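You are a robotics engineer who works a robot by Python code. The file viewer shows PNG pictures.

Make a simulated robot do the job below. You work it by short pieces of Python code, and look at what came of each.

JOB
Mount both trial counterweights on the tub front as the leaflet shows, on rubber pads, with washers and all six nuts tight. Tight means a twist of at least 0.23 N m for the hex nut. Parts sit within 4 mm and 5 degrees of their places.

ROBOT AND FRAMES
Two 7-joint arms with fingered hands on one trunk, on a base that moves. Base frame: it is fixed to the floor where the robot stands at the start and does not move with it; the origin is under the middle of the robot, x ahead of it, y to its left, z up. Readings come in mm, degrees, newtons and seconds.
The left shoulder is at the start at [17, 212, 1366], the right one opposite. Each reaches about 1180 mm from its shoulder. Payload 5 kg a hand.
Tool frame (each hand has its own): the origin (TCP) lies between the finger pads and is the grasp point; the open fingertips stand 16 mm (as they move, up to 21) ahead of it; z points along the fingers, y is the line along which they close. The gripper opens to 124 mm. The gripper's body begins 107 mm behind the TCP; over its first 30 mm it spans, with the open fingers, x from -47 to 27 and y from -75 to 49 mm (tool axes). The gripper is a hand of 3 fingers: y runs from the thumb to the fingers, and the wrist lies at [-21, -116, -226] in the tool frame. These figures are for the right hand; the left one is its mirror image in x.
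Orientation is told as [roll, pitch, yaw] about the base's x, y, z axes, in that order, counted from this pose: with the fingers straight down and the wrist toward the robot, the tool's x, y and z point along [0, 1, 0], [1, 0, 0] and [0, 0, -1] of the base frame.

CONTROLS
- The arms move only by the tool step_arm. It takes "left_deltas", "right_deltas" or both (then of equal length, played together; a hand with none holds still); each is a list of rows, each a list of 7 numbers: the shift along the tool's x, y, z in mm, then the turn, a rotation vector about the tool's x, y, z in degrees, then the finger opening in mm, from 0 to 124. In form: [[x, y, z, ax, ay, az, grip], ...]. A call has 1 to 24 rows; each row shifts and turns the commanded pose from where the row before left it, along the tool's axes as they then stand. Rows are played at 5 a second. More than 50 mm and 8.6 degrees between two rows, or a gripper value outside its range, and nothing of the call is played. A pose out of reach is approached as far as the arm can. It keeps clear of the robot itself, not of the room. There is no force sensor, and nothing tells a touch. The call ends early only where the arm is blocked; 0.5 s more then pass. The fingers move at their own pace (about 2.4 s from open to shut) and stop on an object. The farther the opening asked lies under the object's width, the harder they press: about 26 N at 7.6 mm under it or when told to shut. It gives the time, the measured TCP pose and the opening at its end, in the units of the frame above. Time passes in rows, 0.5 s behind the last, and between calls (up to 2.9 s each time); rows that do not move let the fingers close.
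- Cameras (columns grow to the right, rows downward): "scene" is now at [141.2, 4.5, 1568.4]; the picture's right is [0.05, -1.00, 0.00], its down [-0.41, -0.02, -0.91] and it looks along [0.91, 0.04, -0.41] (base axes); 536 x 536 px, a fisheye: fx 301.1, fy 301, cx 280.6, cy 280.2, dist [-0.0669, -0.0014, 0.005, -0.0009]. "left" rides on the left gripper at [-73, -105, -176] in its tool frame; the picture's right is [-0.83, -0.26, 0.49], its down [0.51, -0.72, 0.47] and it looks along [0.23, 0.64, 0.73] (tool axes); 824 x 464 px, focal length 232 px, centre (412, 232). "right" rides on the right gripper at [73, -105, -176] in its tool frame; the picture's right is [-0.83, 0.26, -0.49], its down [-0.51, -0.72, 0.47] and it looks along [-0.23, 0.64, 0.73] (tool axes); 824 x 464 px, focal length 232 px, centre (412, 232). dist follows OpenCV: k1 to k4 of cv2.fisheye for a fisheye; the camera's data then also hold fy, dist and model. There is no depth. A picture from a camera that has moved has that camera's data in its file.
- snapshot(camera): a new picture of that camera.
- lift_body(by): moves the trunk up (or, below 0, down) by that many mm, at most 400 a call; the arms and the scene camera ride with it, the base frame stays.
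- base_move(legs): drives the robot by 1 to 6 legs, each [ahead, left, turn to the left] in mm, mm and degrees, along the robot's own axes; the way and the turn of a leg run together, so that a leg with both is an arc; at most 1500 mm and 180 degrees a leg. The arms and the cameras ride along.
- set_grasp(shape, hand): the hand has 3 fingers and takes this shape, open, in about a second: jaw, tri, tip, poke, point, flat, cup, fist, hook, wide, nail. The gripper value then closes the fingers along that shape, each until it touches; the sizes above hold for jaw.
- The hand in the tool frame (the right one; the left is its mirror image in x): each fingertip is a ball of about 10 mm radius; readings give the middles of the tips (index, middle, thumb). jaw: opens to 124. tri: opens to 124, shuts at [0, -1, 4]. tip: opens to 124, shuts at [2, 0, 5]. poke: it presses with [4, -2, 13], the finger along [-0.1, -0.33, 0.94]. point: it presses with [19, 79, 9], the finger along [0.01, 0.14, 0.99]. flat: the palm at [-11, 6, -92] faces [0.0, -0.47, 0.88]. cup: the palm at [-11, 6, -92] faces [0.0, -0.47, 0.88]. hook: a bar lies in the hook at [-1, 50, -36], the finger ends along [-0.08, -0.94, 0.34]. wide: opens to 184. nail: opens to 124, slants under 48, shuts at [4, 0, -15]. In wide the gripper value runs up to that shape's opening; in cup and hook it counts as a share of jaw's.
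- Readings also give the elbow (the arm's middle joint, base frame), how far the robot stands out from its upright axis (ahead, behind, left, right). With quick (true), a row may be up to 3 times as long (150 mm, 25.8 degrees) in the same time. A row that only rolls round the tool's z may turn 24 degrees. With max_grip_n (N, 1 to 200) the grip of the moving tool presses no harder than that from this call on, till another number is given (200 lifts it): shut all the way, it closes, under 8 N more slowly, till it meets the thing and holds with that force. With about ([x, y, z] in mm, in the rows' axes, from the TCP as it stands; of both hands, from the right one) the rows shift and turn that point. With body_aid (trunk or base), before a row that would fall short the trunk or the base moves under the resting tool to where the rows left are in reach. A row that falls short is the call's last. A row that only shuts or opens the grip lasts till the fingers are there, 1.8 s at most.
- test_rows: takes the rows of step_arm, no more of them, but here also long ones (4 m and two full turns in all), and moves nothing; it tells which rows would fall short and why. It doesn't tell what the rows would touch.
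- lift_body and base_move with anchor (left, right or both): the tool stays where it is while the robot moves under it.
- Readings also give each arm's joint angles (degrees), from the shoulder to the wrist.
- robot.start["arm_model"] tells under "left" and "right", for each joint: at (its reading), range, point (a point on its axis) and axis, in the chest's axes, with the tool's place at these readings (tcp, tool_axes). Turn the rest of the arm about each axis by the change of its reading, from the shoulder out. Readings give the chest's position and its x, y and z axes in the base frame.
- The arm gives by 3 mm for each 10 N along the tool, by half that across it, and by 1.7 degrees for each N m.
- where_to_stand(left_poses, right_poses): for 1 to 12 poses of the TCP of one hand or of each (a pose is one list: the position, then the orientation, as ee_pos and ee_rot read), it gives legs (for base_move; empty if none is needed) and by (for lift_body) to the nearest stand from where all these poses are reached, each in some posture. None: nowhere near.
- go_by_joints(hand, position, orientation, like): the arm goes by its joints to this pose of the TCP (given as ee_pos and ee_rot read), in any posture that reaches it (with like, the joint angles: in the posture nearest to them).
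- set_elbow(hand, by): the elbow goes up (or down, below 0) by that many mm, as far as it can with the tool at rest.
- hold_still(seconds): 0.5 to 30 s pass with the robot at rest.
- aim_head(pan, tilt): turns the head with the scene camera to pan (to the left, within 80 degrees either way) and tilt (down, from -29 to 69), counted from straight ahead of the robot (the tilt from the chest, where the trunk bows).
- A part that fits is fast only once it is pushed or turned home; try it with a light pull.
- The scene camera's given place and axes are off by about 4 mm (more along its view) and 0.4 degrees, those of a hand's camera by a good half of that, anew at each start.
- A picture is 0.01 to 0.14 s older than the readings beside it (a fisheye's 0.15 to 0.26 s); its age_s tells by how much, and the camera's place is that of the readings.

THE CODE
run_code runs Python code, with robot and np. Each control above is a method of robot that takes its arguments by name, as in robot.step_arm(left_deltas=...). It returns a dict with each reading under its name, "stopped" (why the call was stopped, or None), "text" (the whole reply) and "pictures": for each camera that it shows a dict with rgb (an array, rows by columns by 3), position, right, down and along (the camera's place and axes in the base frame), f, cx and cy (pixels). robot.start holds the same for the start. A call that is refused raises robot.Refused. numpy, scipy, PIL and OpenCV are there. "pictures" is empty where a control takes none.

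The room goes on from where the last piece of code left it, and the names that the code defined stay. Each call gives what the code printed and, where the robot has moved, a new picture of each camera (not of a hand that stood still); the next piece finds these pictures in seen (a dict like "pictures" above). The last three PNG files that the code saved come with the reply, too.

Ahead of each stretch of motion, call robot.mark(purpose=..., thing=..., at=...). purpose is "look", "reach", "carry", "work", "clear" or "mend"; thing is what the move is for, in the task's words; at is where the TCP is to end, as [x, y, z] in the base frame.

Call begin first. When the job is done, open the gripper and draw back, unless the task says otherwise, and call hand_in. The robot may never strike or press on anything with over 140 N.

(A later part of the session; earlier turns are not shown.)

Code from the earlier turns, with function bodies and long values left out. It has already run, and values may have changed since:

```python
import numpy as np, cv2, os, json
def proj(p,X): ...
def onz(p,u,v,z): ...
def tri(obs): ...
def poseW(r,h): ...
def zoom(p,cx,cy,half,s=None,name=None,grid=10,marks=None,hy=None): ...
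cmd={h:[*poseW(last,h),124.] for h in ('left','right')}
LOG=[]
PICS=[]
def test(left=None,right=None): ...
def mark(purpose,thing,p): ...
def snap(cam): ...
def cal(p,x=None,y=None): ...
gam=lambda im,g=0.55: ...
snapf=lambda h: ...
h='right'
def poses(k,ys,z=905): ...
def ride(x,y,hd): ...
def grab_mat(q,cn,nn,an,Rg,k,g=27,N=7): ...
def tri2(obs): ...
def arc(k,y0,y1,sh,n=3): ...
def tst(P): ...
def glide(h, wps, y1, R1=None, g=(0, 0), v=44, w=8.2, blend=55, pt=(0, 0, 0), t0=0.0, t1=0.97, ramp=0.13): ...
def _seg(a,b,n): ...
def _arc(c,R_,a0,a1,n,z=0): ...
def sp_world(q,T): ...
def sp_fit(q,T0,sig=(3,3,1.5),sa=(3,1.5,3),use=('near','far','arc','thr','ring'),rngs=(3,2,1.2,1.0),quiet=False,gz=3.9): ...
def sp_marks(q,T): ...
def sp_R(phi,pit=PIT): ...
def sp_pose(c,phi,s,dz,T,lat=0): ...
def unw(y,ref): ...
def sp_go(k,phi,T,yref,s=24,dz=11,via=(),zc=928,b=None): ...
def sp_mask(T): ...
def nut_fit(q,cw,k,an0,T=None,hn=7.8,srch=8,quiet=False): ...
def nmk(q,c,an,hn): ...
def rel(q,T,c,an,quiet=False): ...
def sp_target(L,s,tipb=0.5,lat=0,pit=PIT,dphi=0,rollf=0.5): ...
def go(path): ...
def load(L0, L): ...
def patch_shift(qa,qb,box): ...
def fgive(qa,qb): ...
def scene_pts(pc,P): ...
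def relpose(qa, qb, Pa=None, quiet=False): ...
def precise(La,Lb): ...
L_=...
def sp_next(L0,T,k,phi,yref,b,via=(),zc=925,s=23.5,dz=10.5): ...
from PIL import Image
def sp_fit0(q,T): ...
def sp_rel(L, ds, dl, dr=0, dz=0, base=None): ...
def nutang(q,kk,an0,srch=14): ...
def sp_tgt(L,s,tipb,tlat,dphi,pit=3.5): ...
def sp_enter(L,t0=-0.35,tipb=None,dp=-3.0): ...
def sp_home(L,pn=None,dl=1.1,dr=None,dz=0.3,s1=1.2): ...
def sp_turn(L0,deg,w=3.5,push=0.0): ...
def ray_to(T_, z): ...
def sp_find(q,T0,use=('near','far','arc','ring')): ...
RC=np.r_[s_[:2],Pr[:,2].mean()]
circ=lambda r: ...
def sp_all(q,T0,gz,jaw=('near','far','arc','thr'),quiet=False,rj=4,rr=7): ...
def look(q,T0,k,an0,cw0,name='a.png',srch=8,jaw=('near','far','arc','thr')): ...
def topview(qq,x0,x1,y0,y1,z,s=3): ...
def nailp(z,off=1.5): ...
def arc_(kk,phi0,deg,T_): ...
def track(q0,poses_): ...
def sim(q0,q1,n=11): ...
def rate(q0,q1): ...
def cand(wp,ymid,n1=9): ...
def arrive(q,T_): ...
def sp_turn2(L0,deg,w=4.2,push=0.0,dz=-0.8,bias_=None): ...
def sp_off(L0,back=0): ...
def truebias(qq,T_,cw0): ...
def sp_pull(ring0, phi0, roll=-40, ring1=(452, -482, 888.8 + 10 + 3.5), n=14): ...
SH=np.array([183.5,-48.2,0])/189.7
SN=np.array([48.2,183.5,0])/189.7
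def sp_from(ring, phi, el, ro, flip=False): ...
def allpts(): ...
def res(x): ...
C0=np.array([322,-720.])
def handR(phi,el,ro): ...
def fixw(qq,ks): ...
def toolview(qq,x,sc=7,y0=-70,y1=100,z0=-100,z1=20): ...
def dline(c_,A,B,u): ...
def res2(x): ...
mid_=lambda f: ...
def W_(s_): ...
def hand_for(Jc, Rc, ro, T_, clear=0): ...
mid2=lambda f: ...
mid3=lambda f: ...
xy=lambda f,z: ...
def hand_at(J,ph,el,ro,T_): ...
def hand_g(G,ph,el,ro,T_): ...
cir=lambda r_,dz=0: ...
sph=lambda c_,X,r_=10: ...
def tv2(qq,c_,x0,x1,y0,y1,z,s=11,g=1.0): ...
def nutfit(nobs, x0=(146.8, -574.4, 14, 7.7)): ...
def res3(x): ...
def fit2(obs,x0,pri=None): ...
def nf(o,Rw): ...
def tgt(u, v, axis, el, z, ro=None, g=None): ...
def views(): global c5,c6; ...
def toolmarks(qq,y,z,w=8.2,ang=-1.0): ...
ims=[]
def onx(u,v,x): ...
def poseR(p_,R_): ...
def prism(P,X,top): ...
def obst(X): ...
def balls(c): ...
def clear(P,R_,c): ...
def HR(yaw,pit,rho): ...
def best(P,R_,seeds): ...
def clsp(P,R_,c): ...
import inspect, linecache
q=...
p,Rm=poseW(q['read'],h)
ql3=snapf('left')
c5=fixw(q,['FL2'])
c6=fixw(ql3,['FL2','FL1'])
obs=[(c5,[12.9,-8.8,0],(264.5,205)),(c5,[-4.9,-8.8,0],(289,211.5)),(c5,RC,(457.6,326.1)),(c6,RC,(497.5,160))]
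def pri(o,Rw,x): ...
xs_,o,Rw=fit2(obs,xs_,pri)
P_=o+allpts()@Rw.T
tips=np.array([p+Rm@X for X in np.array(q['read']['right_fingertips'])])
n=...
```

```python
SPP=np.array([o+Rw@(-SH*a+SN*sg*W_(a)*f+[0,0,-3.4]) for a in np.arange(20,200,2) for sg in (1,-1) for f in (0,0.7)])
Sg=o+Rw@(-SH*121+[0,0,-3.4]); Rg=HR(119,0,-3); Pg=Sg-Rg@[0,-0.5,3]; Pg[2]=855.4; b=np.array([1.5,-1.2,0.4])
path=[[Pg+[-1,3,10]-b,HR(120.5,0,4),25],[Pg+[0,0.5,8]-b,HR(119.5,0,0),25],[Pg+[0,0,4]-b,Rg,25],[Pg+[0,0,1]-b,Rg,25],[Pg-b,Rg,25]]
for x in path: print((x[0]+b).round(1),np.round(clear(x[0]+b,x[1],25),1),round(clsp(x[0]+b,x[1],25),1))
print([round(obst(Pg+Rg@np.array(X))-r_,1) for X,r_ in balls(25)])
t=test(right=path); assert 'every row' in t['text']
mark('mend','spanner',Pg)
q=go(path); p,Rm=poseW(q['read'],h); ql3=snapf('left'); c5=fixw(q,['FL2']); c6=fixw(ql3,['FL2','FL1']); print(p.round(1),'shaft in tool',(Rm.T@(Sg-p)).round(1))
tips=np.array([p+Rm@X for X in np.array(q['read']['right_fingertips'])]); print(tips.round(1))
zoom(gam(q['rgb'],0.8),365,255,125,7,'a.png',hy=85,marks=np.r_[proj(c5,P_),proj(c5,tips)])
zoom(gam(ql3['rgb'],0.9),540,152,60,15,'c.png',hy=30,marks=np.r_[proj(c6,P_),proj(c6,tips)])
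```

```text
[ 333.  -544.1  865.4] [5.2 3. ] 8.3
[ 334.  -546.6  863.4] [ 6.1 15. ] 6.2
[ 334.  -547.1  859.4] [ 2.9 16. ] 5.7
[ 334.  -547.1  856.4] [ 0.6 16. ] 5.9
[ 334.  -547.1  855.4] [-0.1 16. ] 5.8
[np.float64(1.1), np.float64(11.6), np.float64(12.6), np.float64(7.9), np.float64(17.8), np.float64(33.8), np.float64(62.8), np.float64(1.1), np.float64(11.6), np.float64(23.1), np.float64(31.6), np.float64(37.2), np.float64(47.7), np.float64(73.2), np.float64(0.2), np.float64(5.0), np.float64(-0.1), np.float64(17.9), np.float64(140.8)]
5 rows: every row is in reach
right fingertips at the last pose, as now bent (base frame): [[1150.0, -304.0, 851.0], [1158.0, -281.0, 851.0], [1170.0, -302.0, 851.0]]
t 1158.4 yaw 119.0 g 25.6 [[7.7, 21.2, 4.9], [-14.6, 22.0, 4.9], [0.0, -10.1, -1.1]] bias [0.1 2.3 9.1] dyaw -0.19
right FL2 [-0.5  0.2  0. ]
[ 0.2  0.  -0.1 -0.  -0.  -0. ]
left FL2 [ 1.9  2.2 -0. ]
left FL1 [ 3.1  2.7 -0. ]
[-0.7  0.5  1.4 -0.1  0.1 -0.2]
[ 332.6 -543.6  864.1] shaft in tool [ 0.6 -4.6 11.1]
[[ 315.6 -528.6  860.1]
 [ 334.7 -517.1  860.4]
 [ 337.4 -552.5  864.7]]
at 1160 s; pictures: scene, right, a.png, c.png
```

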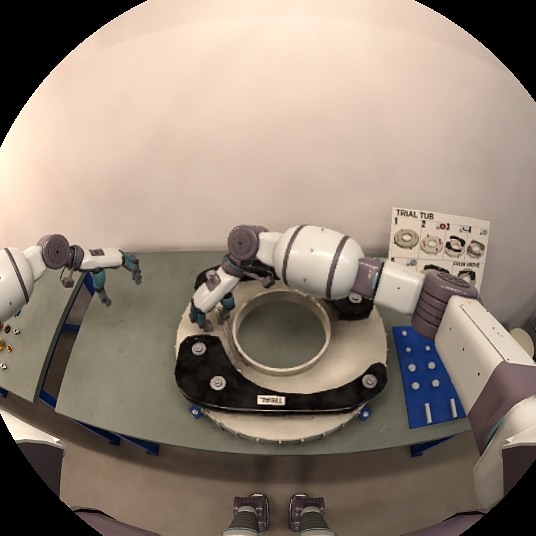

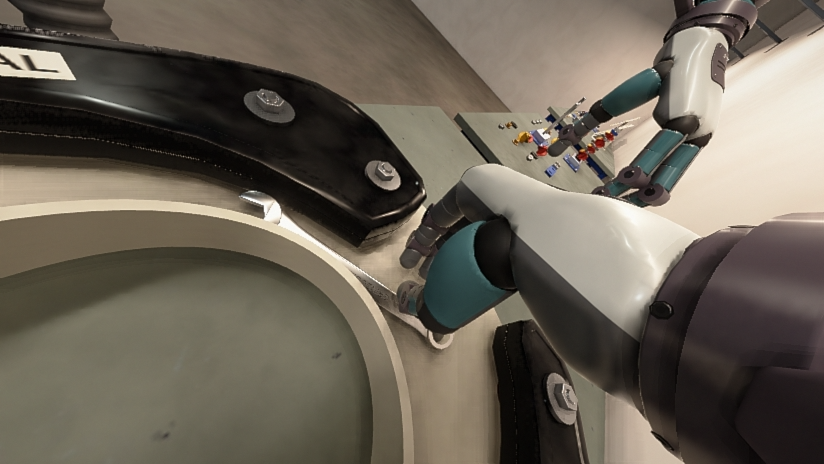

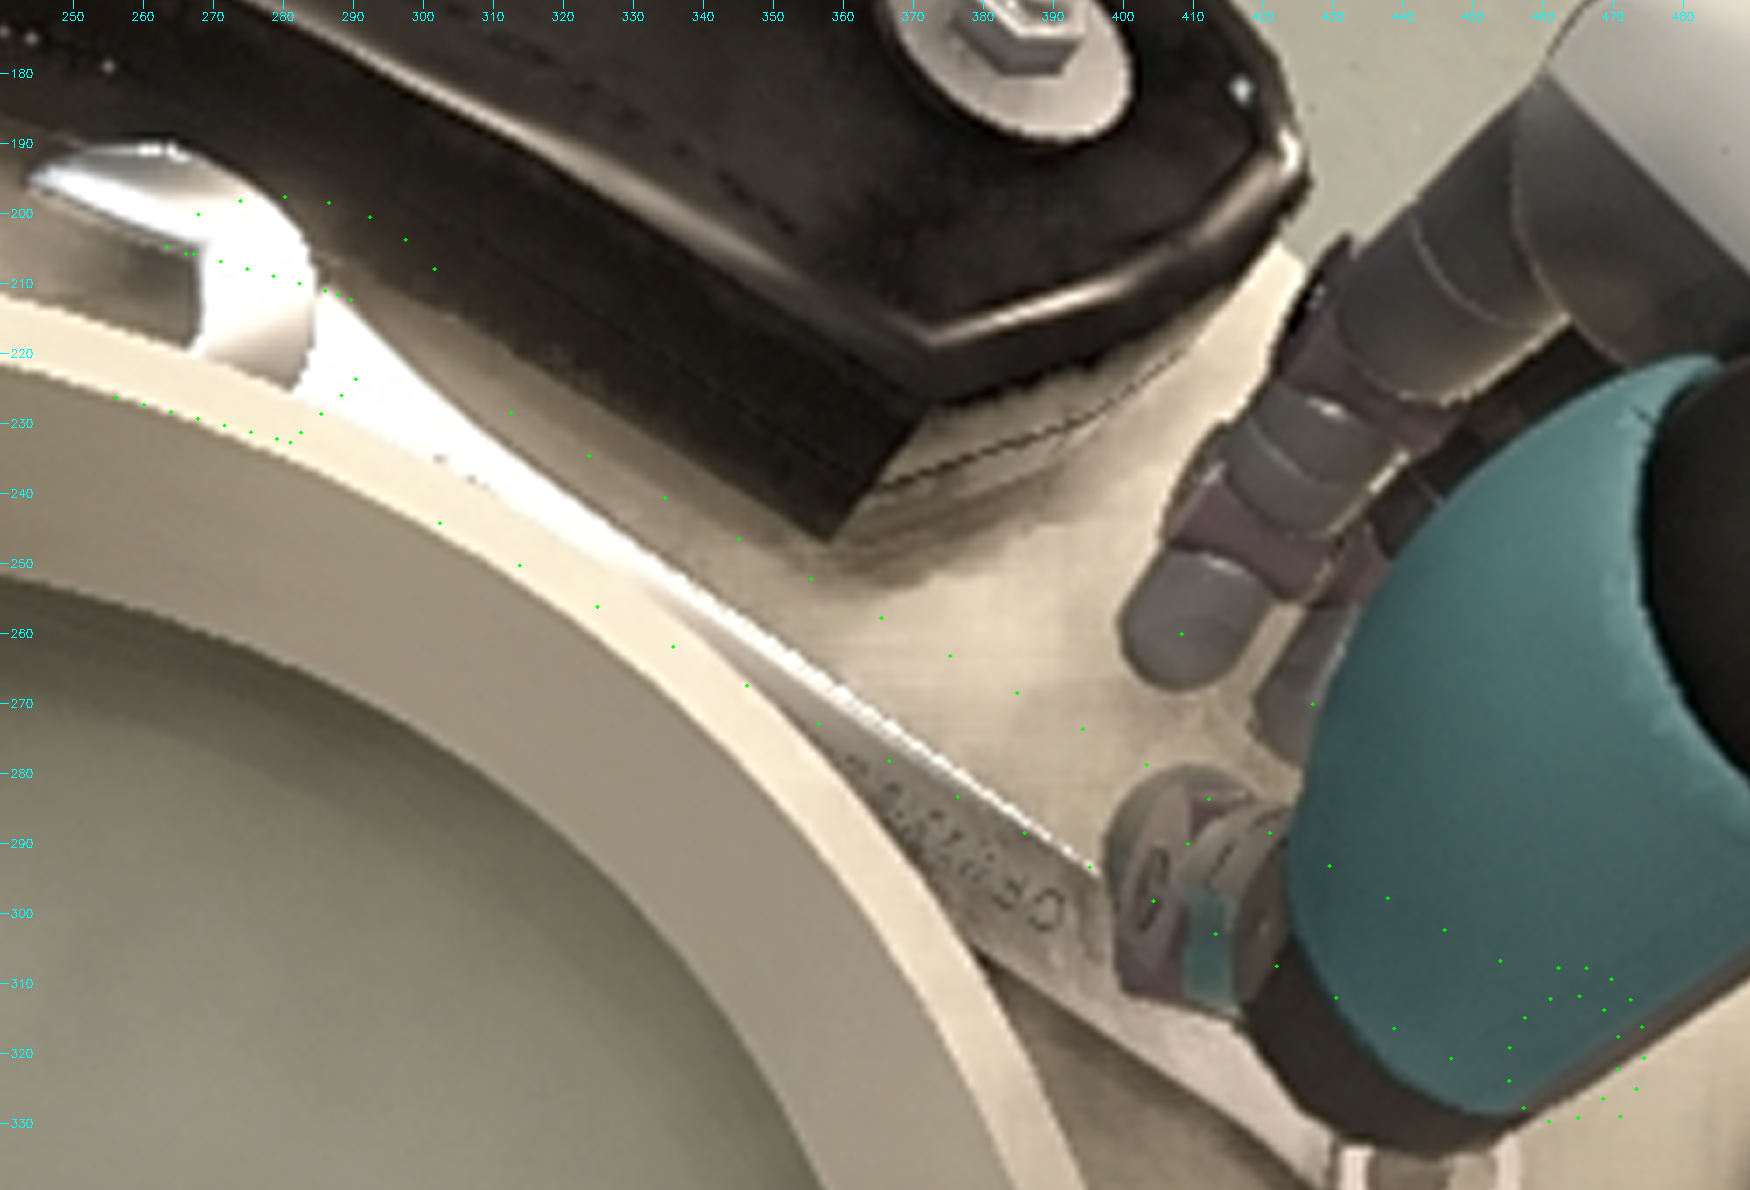

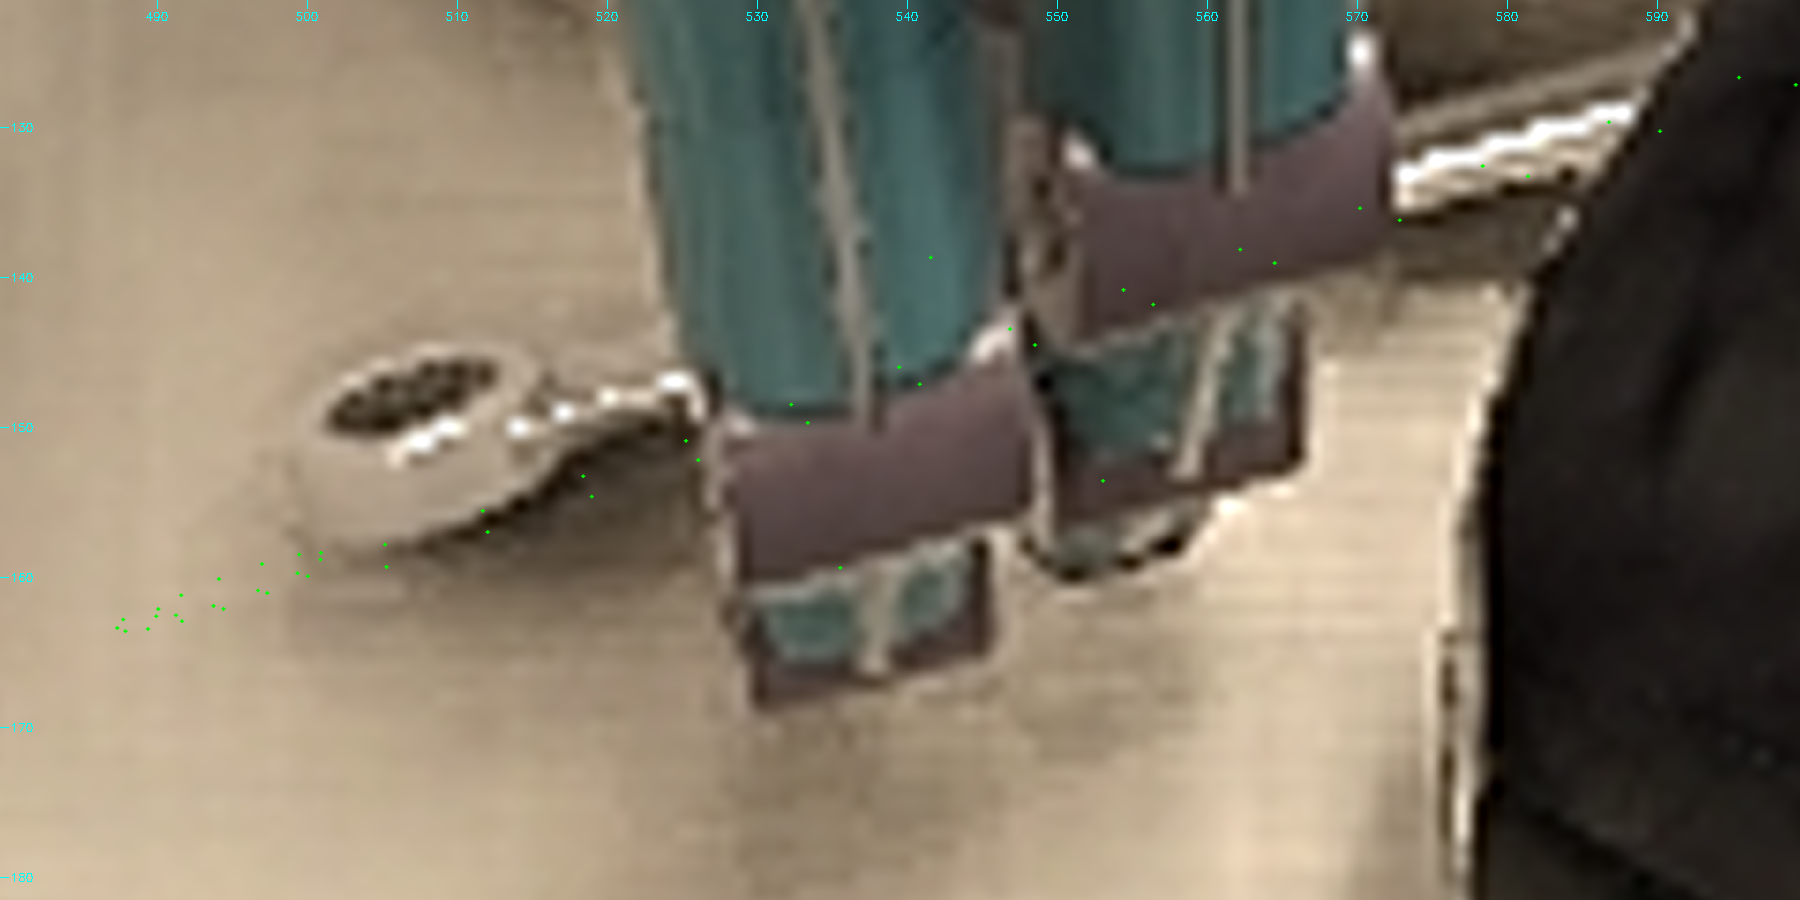

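```python
c0=[np.array(x).copy() for x in cmd[h]]
mark('mend','spanner',c0[0]+[0,0,18])
q=go([[c0[0]+[-1,3,10],c0[1],25],[c0[0]+[-1,3,18],c0[1],25]]); p,Rm=poseW(q['read'],h); ql3=snapf('left'); c5=fixw(q,['FL2']); c6=fixw(ql3,['FL2','FL1']); print(p.round(1))
tips=np.array([p+Rm@X for X in np.array(q['read']['right_fingertips'])]); print(tips.round(1))
zoom(gam(q['rgb'],0.9),280,225,50,18,'a.png',hy=34)
zoom(gam(q['rgb'],0.9),405,318,60,15,'b.png',hy=42)
zoom(gam(ql3['rgb'],0.9),545,145,60,15,'c.png',hy=30)
```

```text
t 1161.1 yaw 119.0 g 25.1 [[7.7, 21.2, 4.9], [-14.6, 22.0, 4.9], [-0.9, -24.5, 3.4]] bias [ 0.5 -1.6  0.7] dyaw -0.18
right FL2 [-0.7 -0.2  0. ]
[ 0.5  0.2 -0.   0.  -0.  -0. ]
left FL2 [ 2.1  2.8 -0. ]
left FL1 [ 3.   3.2 -0. ]
[-1.  -0.4  1.  -0.1  0.1 -0.2]
[ 331.9 -544.5  873.7]
[[ 314.9 -529.5  869.7]
 [ 334.1 -518.   870. ]
 [ 344.5 -565.4  869.1]]
at 1161 s; pictures: scene, right, a.png, b.png, c.png
```

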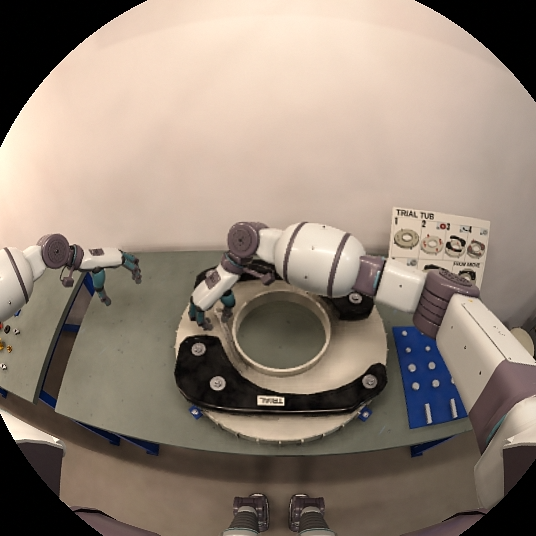

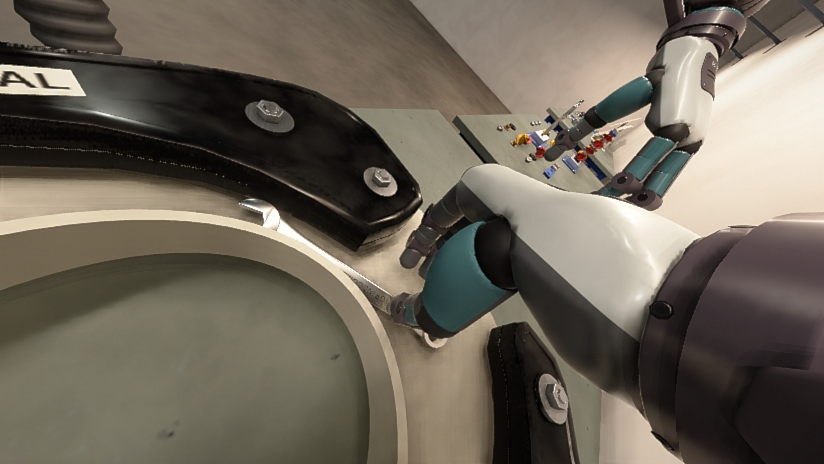

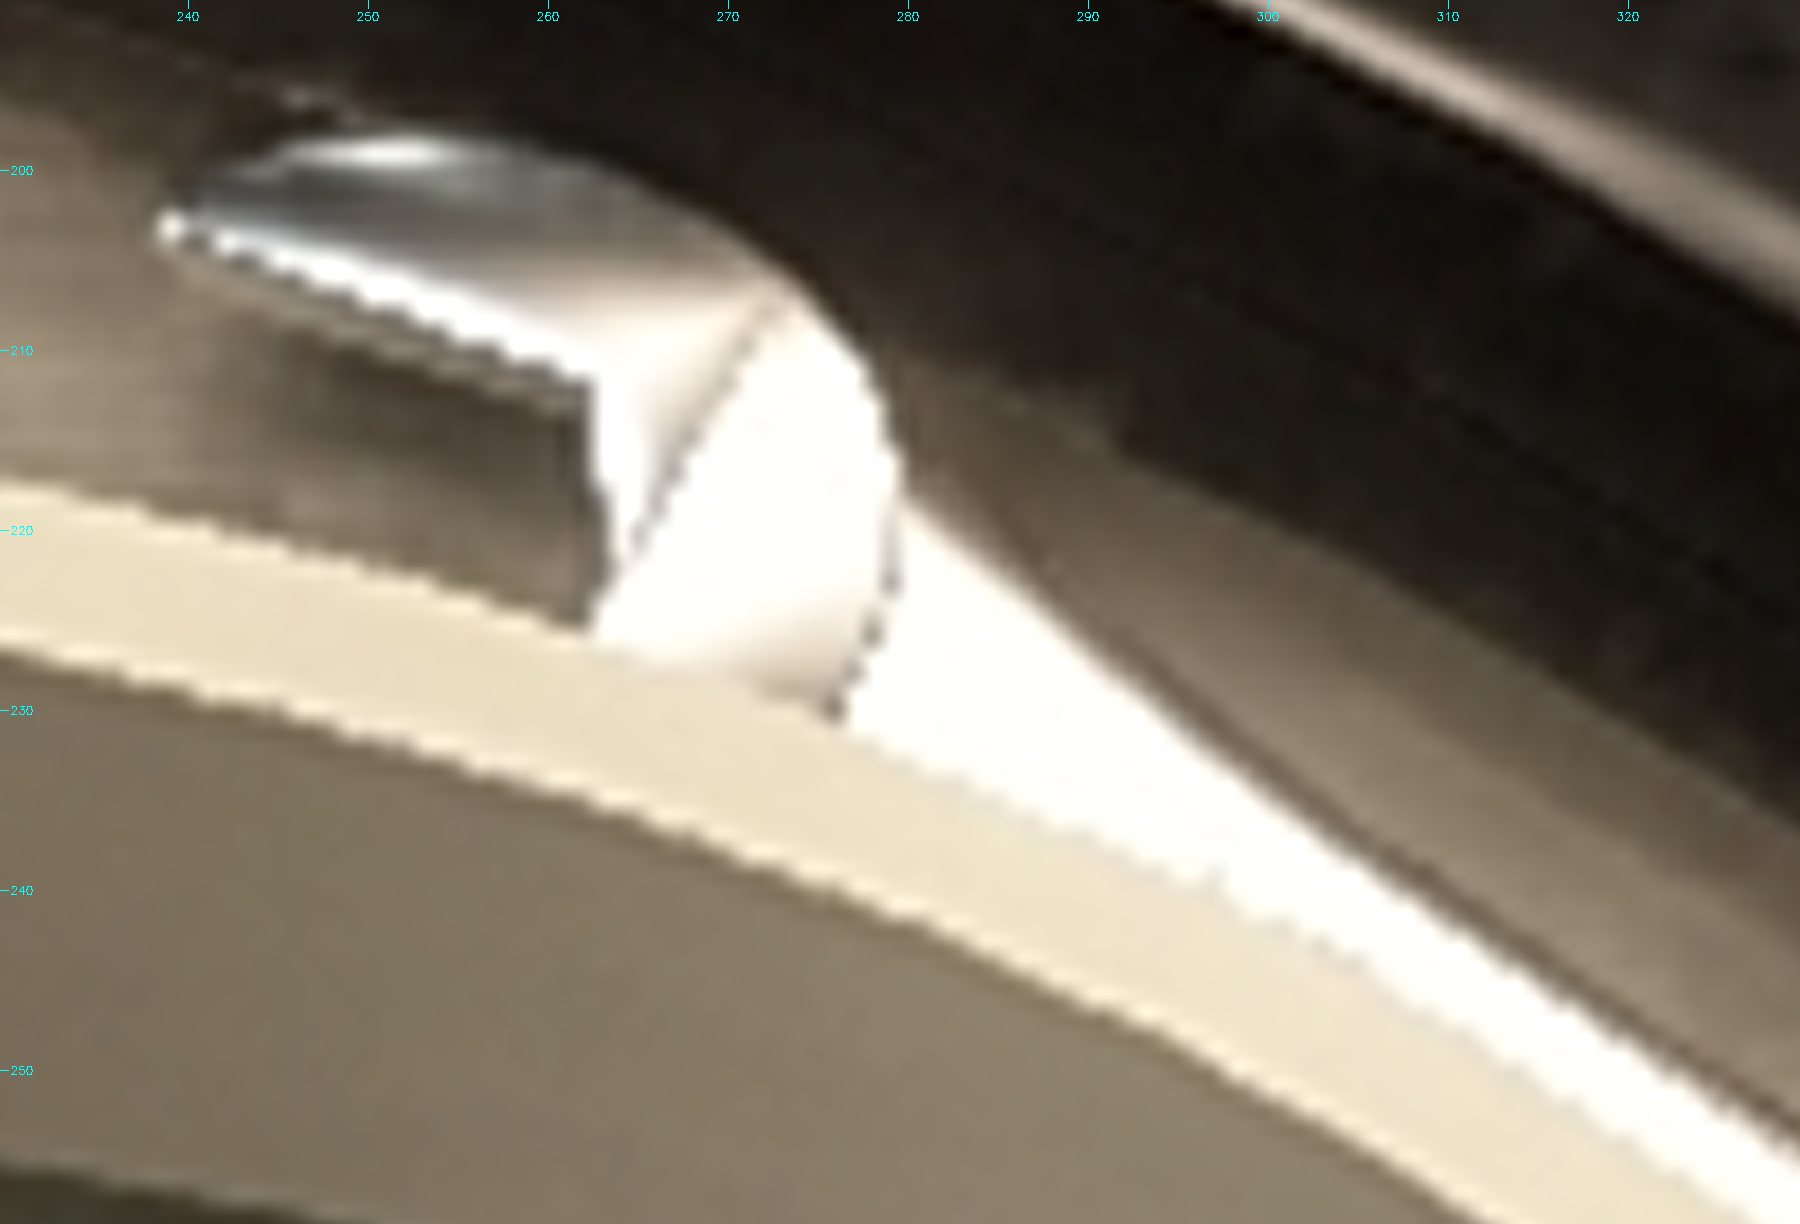

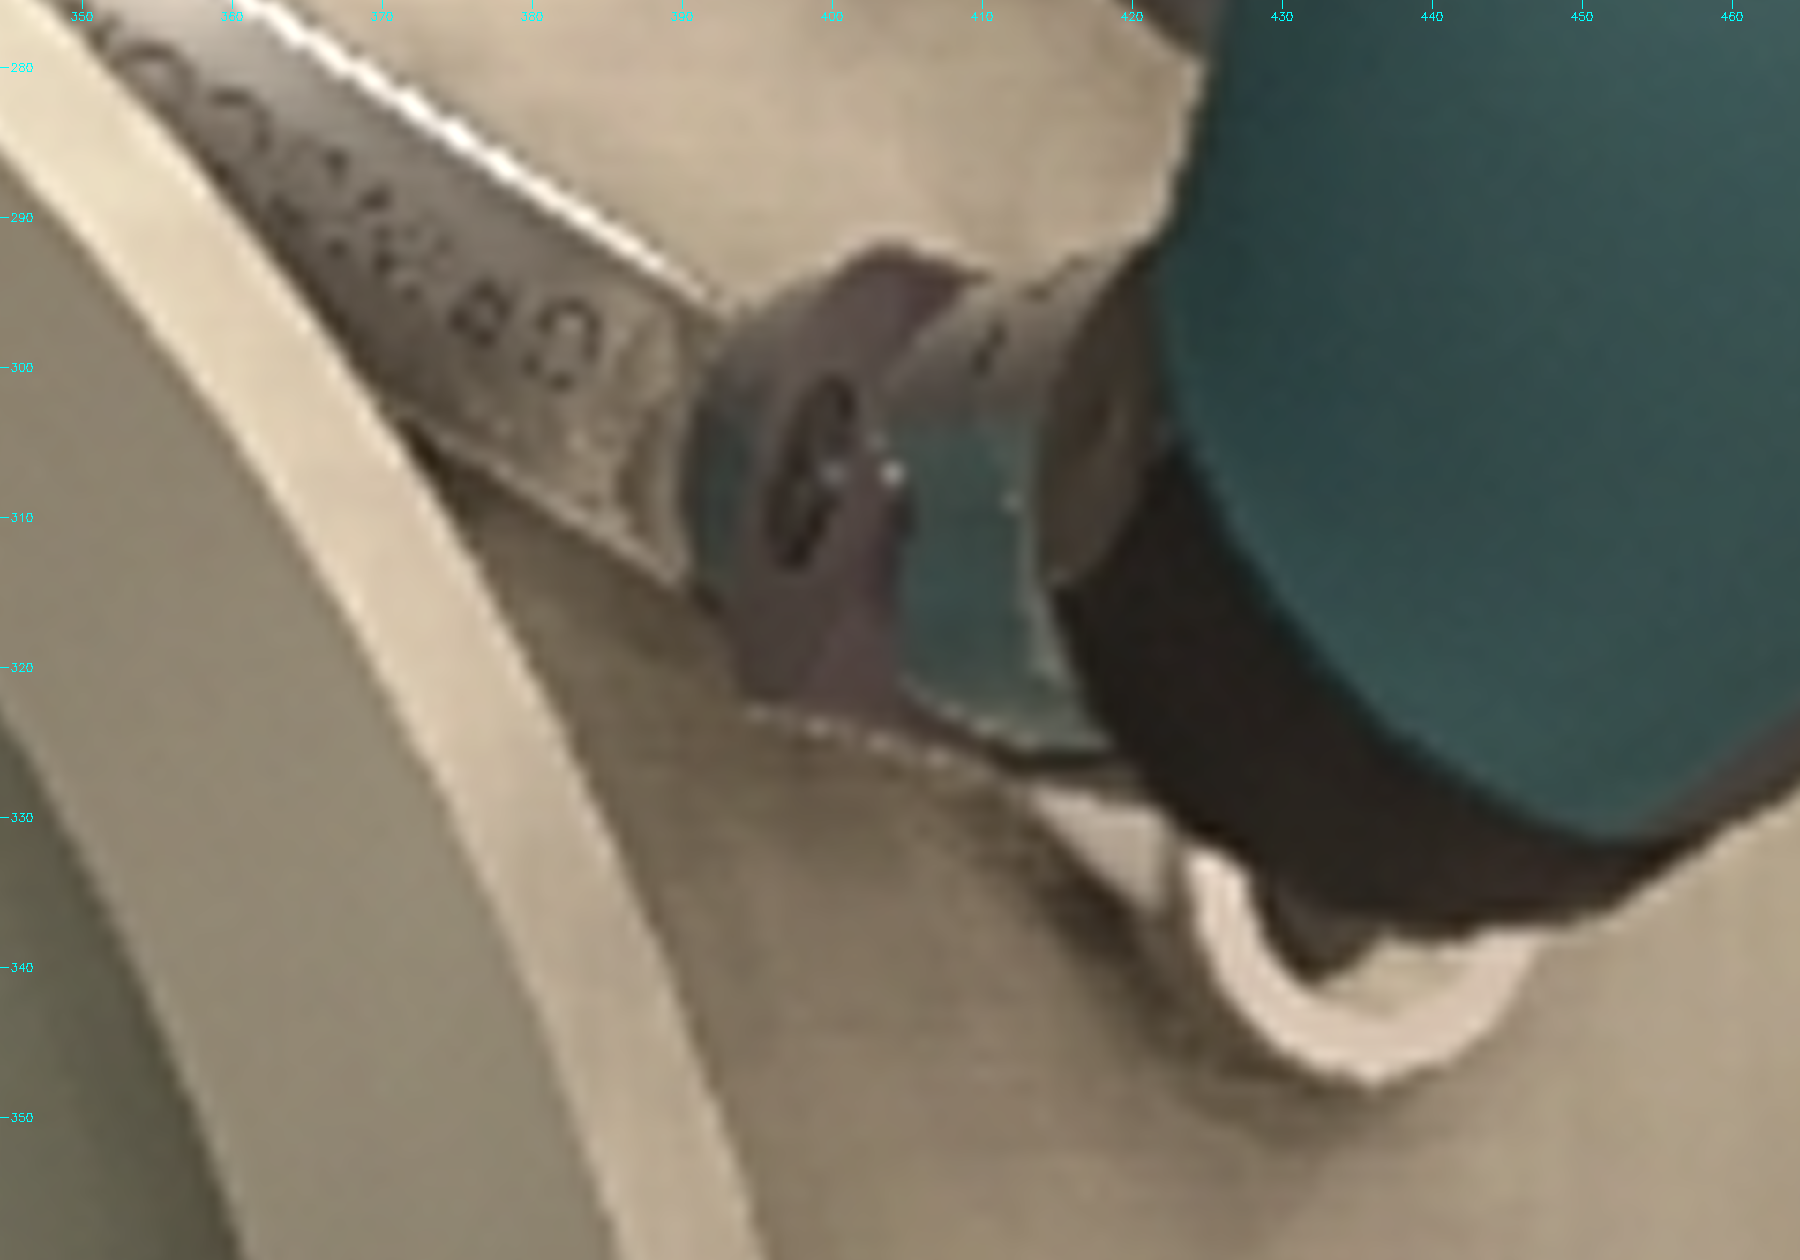

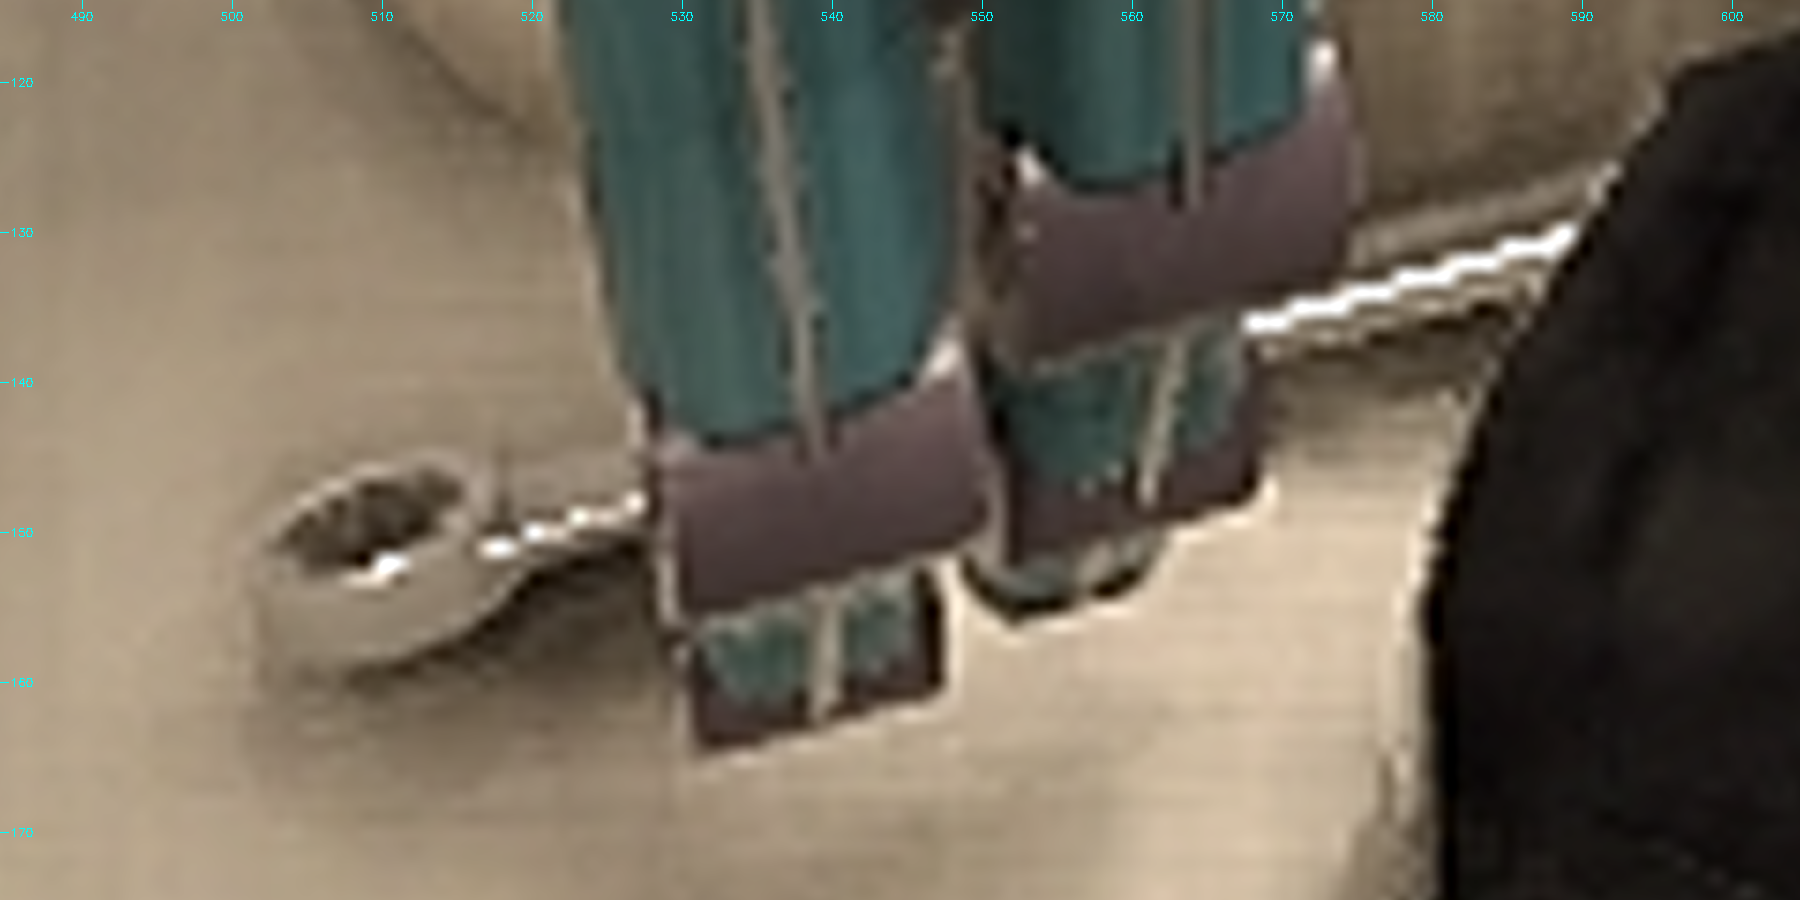

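```python
obs=[(c5,[12.9,-8.8,0],(238.7,203.5)),(c5,[-4.9,-8.8,0],(262.5,211.7)),(c5,RC,(436.5,335.5)),(c6,RC,(509,149.3))]
def pri(o,Rw,x):
    def L(sg,z,a=50,b=170): return o+Rw@(-SH*a+SN*sg*W_(a)+[0,0,z]),o+Rw@(-SH*b+SN*sg*W_(b)+[0,0,z])
    return [dline(c5,*L(-1,-1.5),(390,294.3)),dline(c5,*L(-1,-1.5),(364,277.3)),dline(c5,*L(1,-1.5),(388,313.5)),dline(c5,*L(1,-1.5),(373,304.7)),dline(c6,*L(-1,-1.8),(580,132.7)),dline(c6,*L(-1,-1.8),(523,149.3))]
xs_,o,Rw=fit2(obs,np.r_[385,-540,853,205,0,-10],pri)
P_=o+allpts()@Rw.T; SPW=(o.copy(),Rw.copy())
for a in (0,30,50,86,113,123,137,160,190): X=o+Rw@(-SH*a+[0,0,-3.4]); print(a,X.round(1),'r',np.linalg.norm(X[:2]-C0).round(1),'tool',(Rm.T@(X-p)).round(1))
zoom(gam(q['rgb'],0.8),350,270,125,7,'a.png',hy=85,marks=np.r_[proj(c5,P_),proj(c5,tips)])
zoom(gam(ql3['rgb'],0.9),545,145,60,15,'c.png',hy=30,marks=np.r_[proj(c6,P_),proj(c6,tips)])
qs=snap('scene'); zoom(gam(qs['rgb'],0.9),240,335,60,12,'b.png',hy=55)
```

```text
[ 387.  -543.1  853.5  204.1    0.2  -29.7] rms 0.69 jaw [ 213.5 -619.9  851.4] ring in tool [-48.9 -24.   23.8]
axis 217.0; origin u -55.7 v -54.5 z -46.5; far tip u -40.4 v -53.1 z -44.0; near tip u -47.9 v -66.6 z -52.4
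0 [ 212.8 -618.3  848.4] r 149.2 tool [140.2  -8.4  23.3]
30 [ 240.2 -606.1  848.5] r 140.3 tool [110.3 -10.9  23.4]
50 [ 258.5 -597.9  848.6] r 137.6 tool [ 90.3 -12.5  23.4]
86 [ 291.3 -583.2  848.8] r 140.2 tool [ 54.5 -15.5  23.6]
113 [ 316.  -572.2  848.9] r 148.0 tool [ 27.5 -17.7  23.6]
123 [ 325.1 -568.1  848.9] r 152.0 tool [ 17.6 -18.5  23.7]
137 [ 337.9 -562.4  849. ] r 158.4 tool [  3.6 -19.7  23.7]
160 [ 358.9 -553.   849.1] r 171.1 tool [-19.3 -21.6  23.8]
190 [ 386.3 -540.7  849.2] r 190.5 tool [-49.2 -24.   23.9]
at 1161 s; pictures: a.png, c.png, b.png
```

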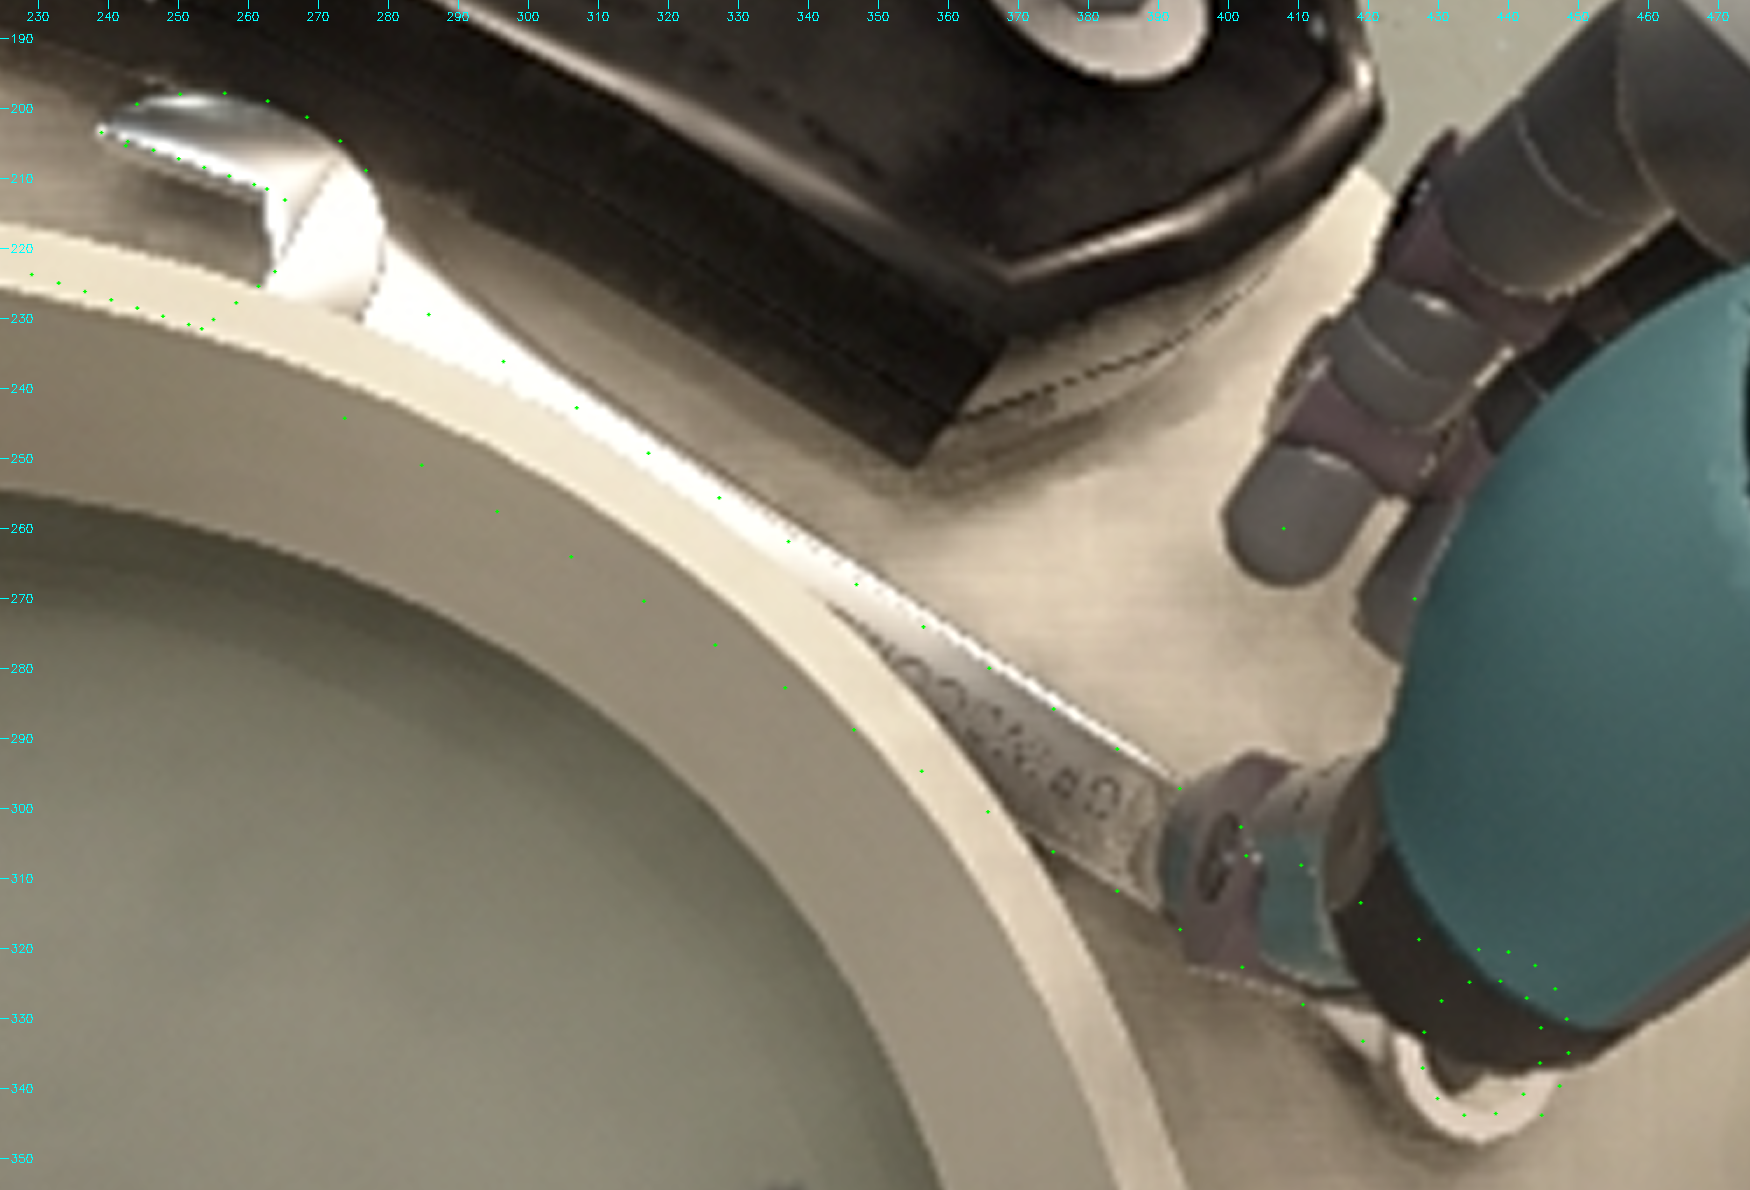

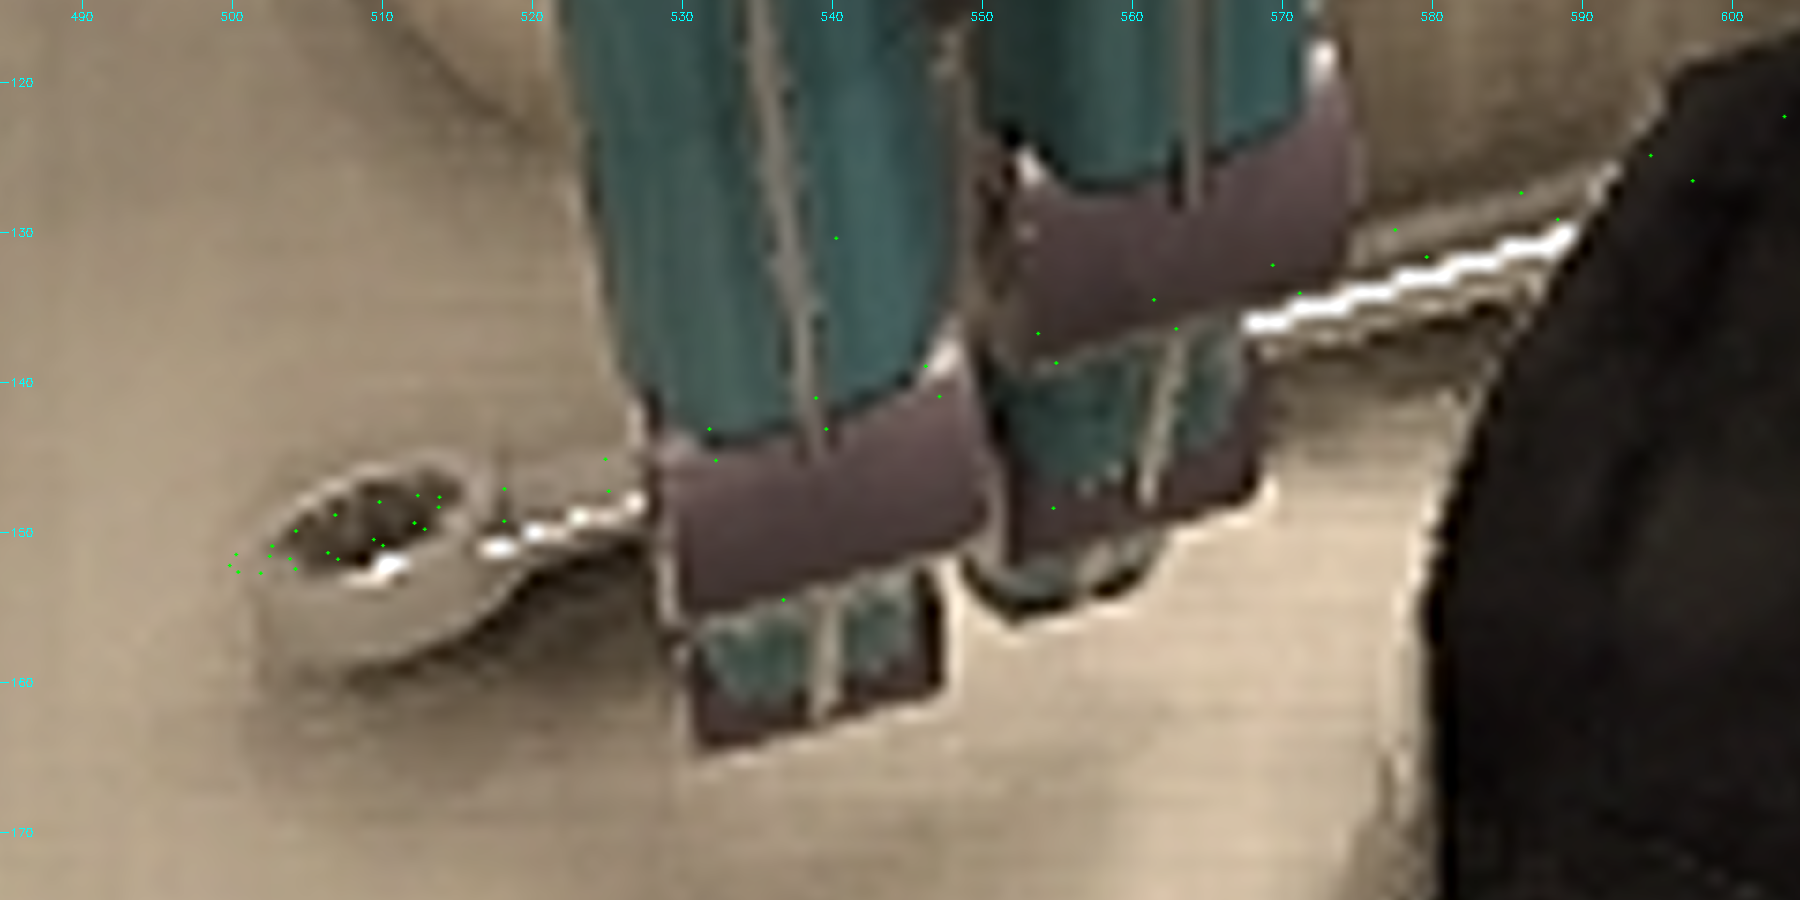

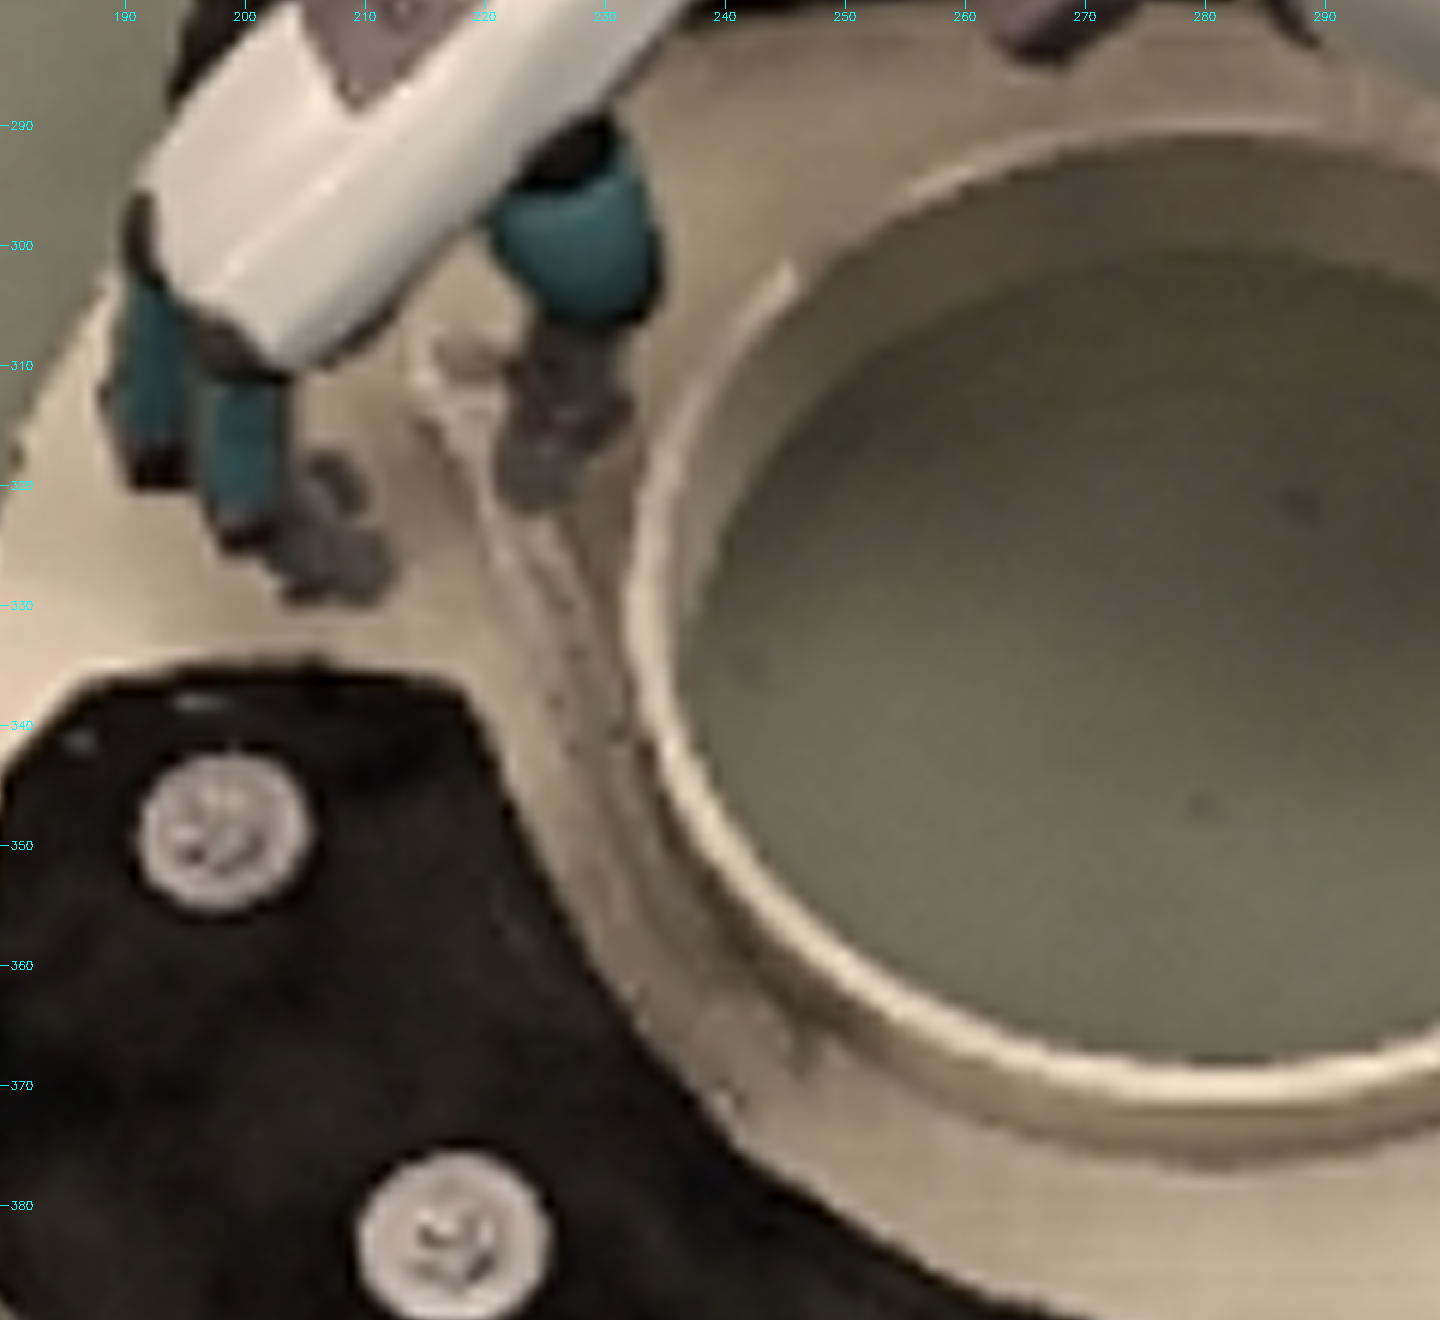

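```python
L_=[x for x in PICS if x['cam']=='right' and x['t']>1040]
print(sorted(set((x['t'],tuple(cal(x)['position'].round())) for x in L_))[:60].__repr__().replace('np.float64','')[:3000])
pA=[x for x in L_ if abs(x['t']-1154)<0.3][-1]
ims=[topview(x,180,470,-640,-400,841,3) for x in (pA,q)]
Image.fromarray(np.hstack(ims)).save('a.png')
Image.fromarray(topview(ql3,120,470,-640,-380,841,3)).save('b.png')
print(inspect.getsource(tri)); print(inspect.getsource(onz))
```

```text
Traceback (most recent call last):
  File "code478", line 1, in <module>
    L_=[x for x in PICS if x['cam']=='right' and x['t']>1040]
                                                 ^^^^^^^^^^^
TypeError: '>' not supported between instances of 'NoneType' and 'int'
at 1161 s; pictures: none, as the robot has not moved
```

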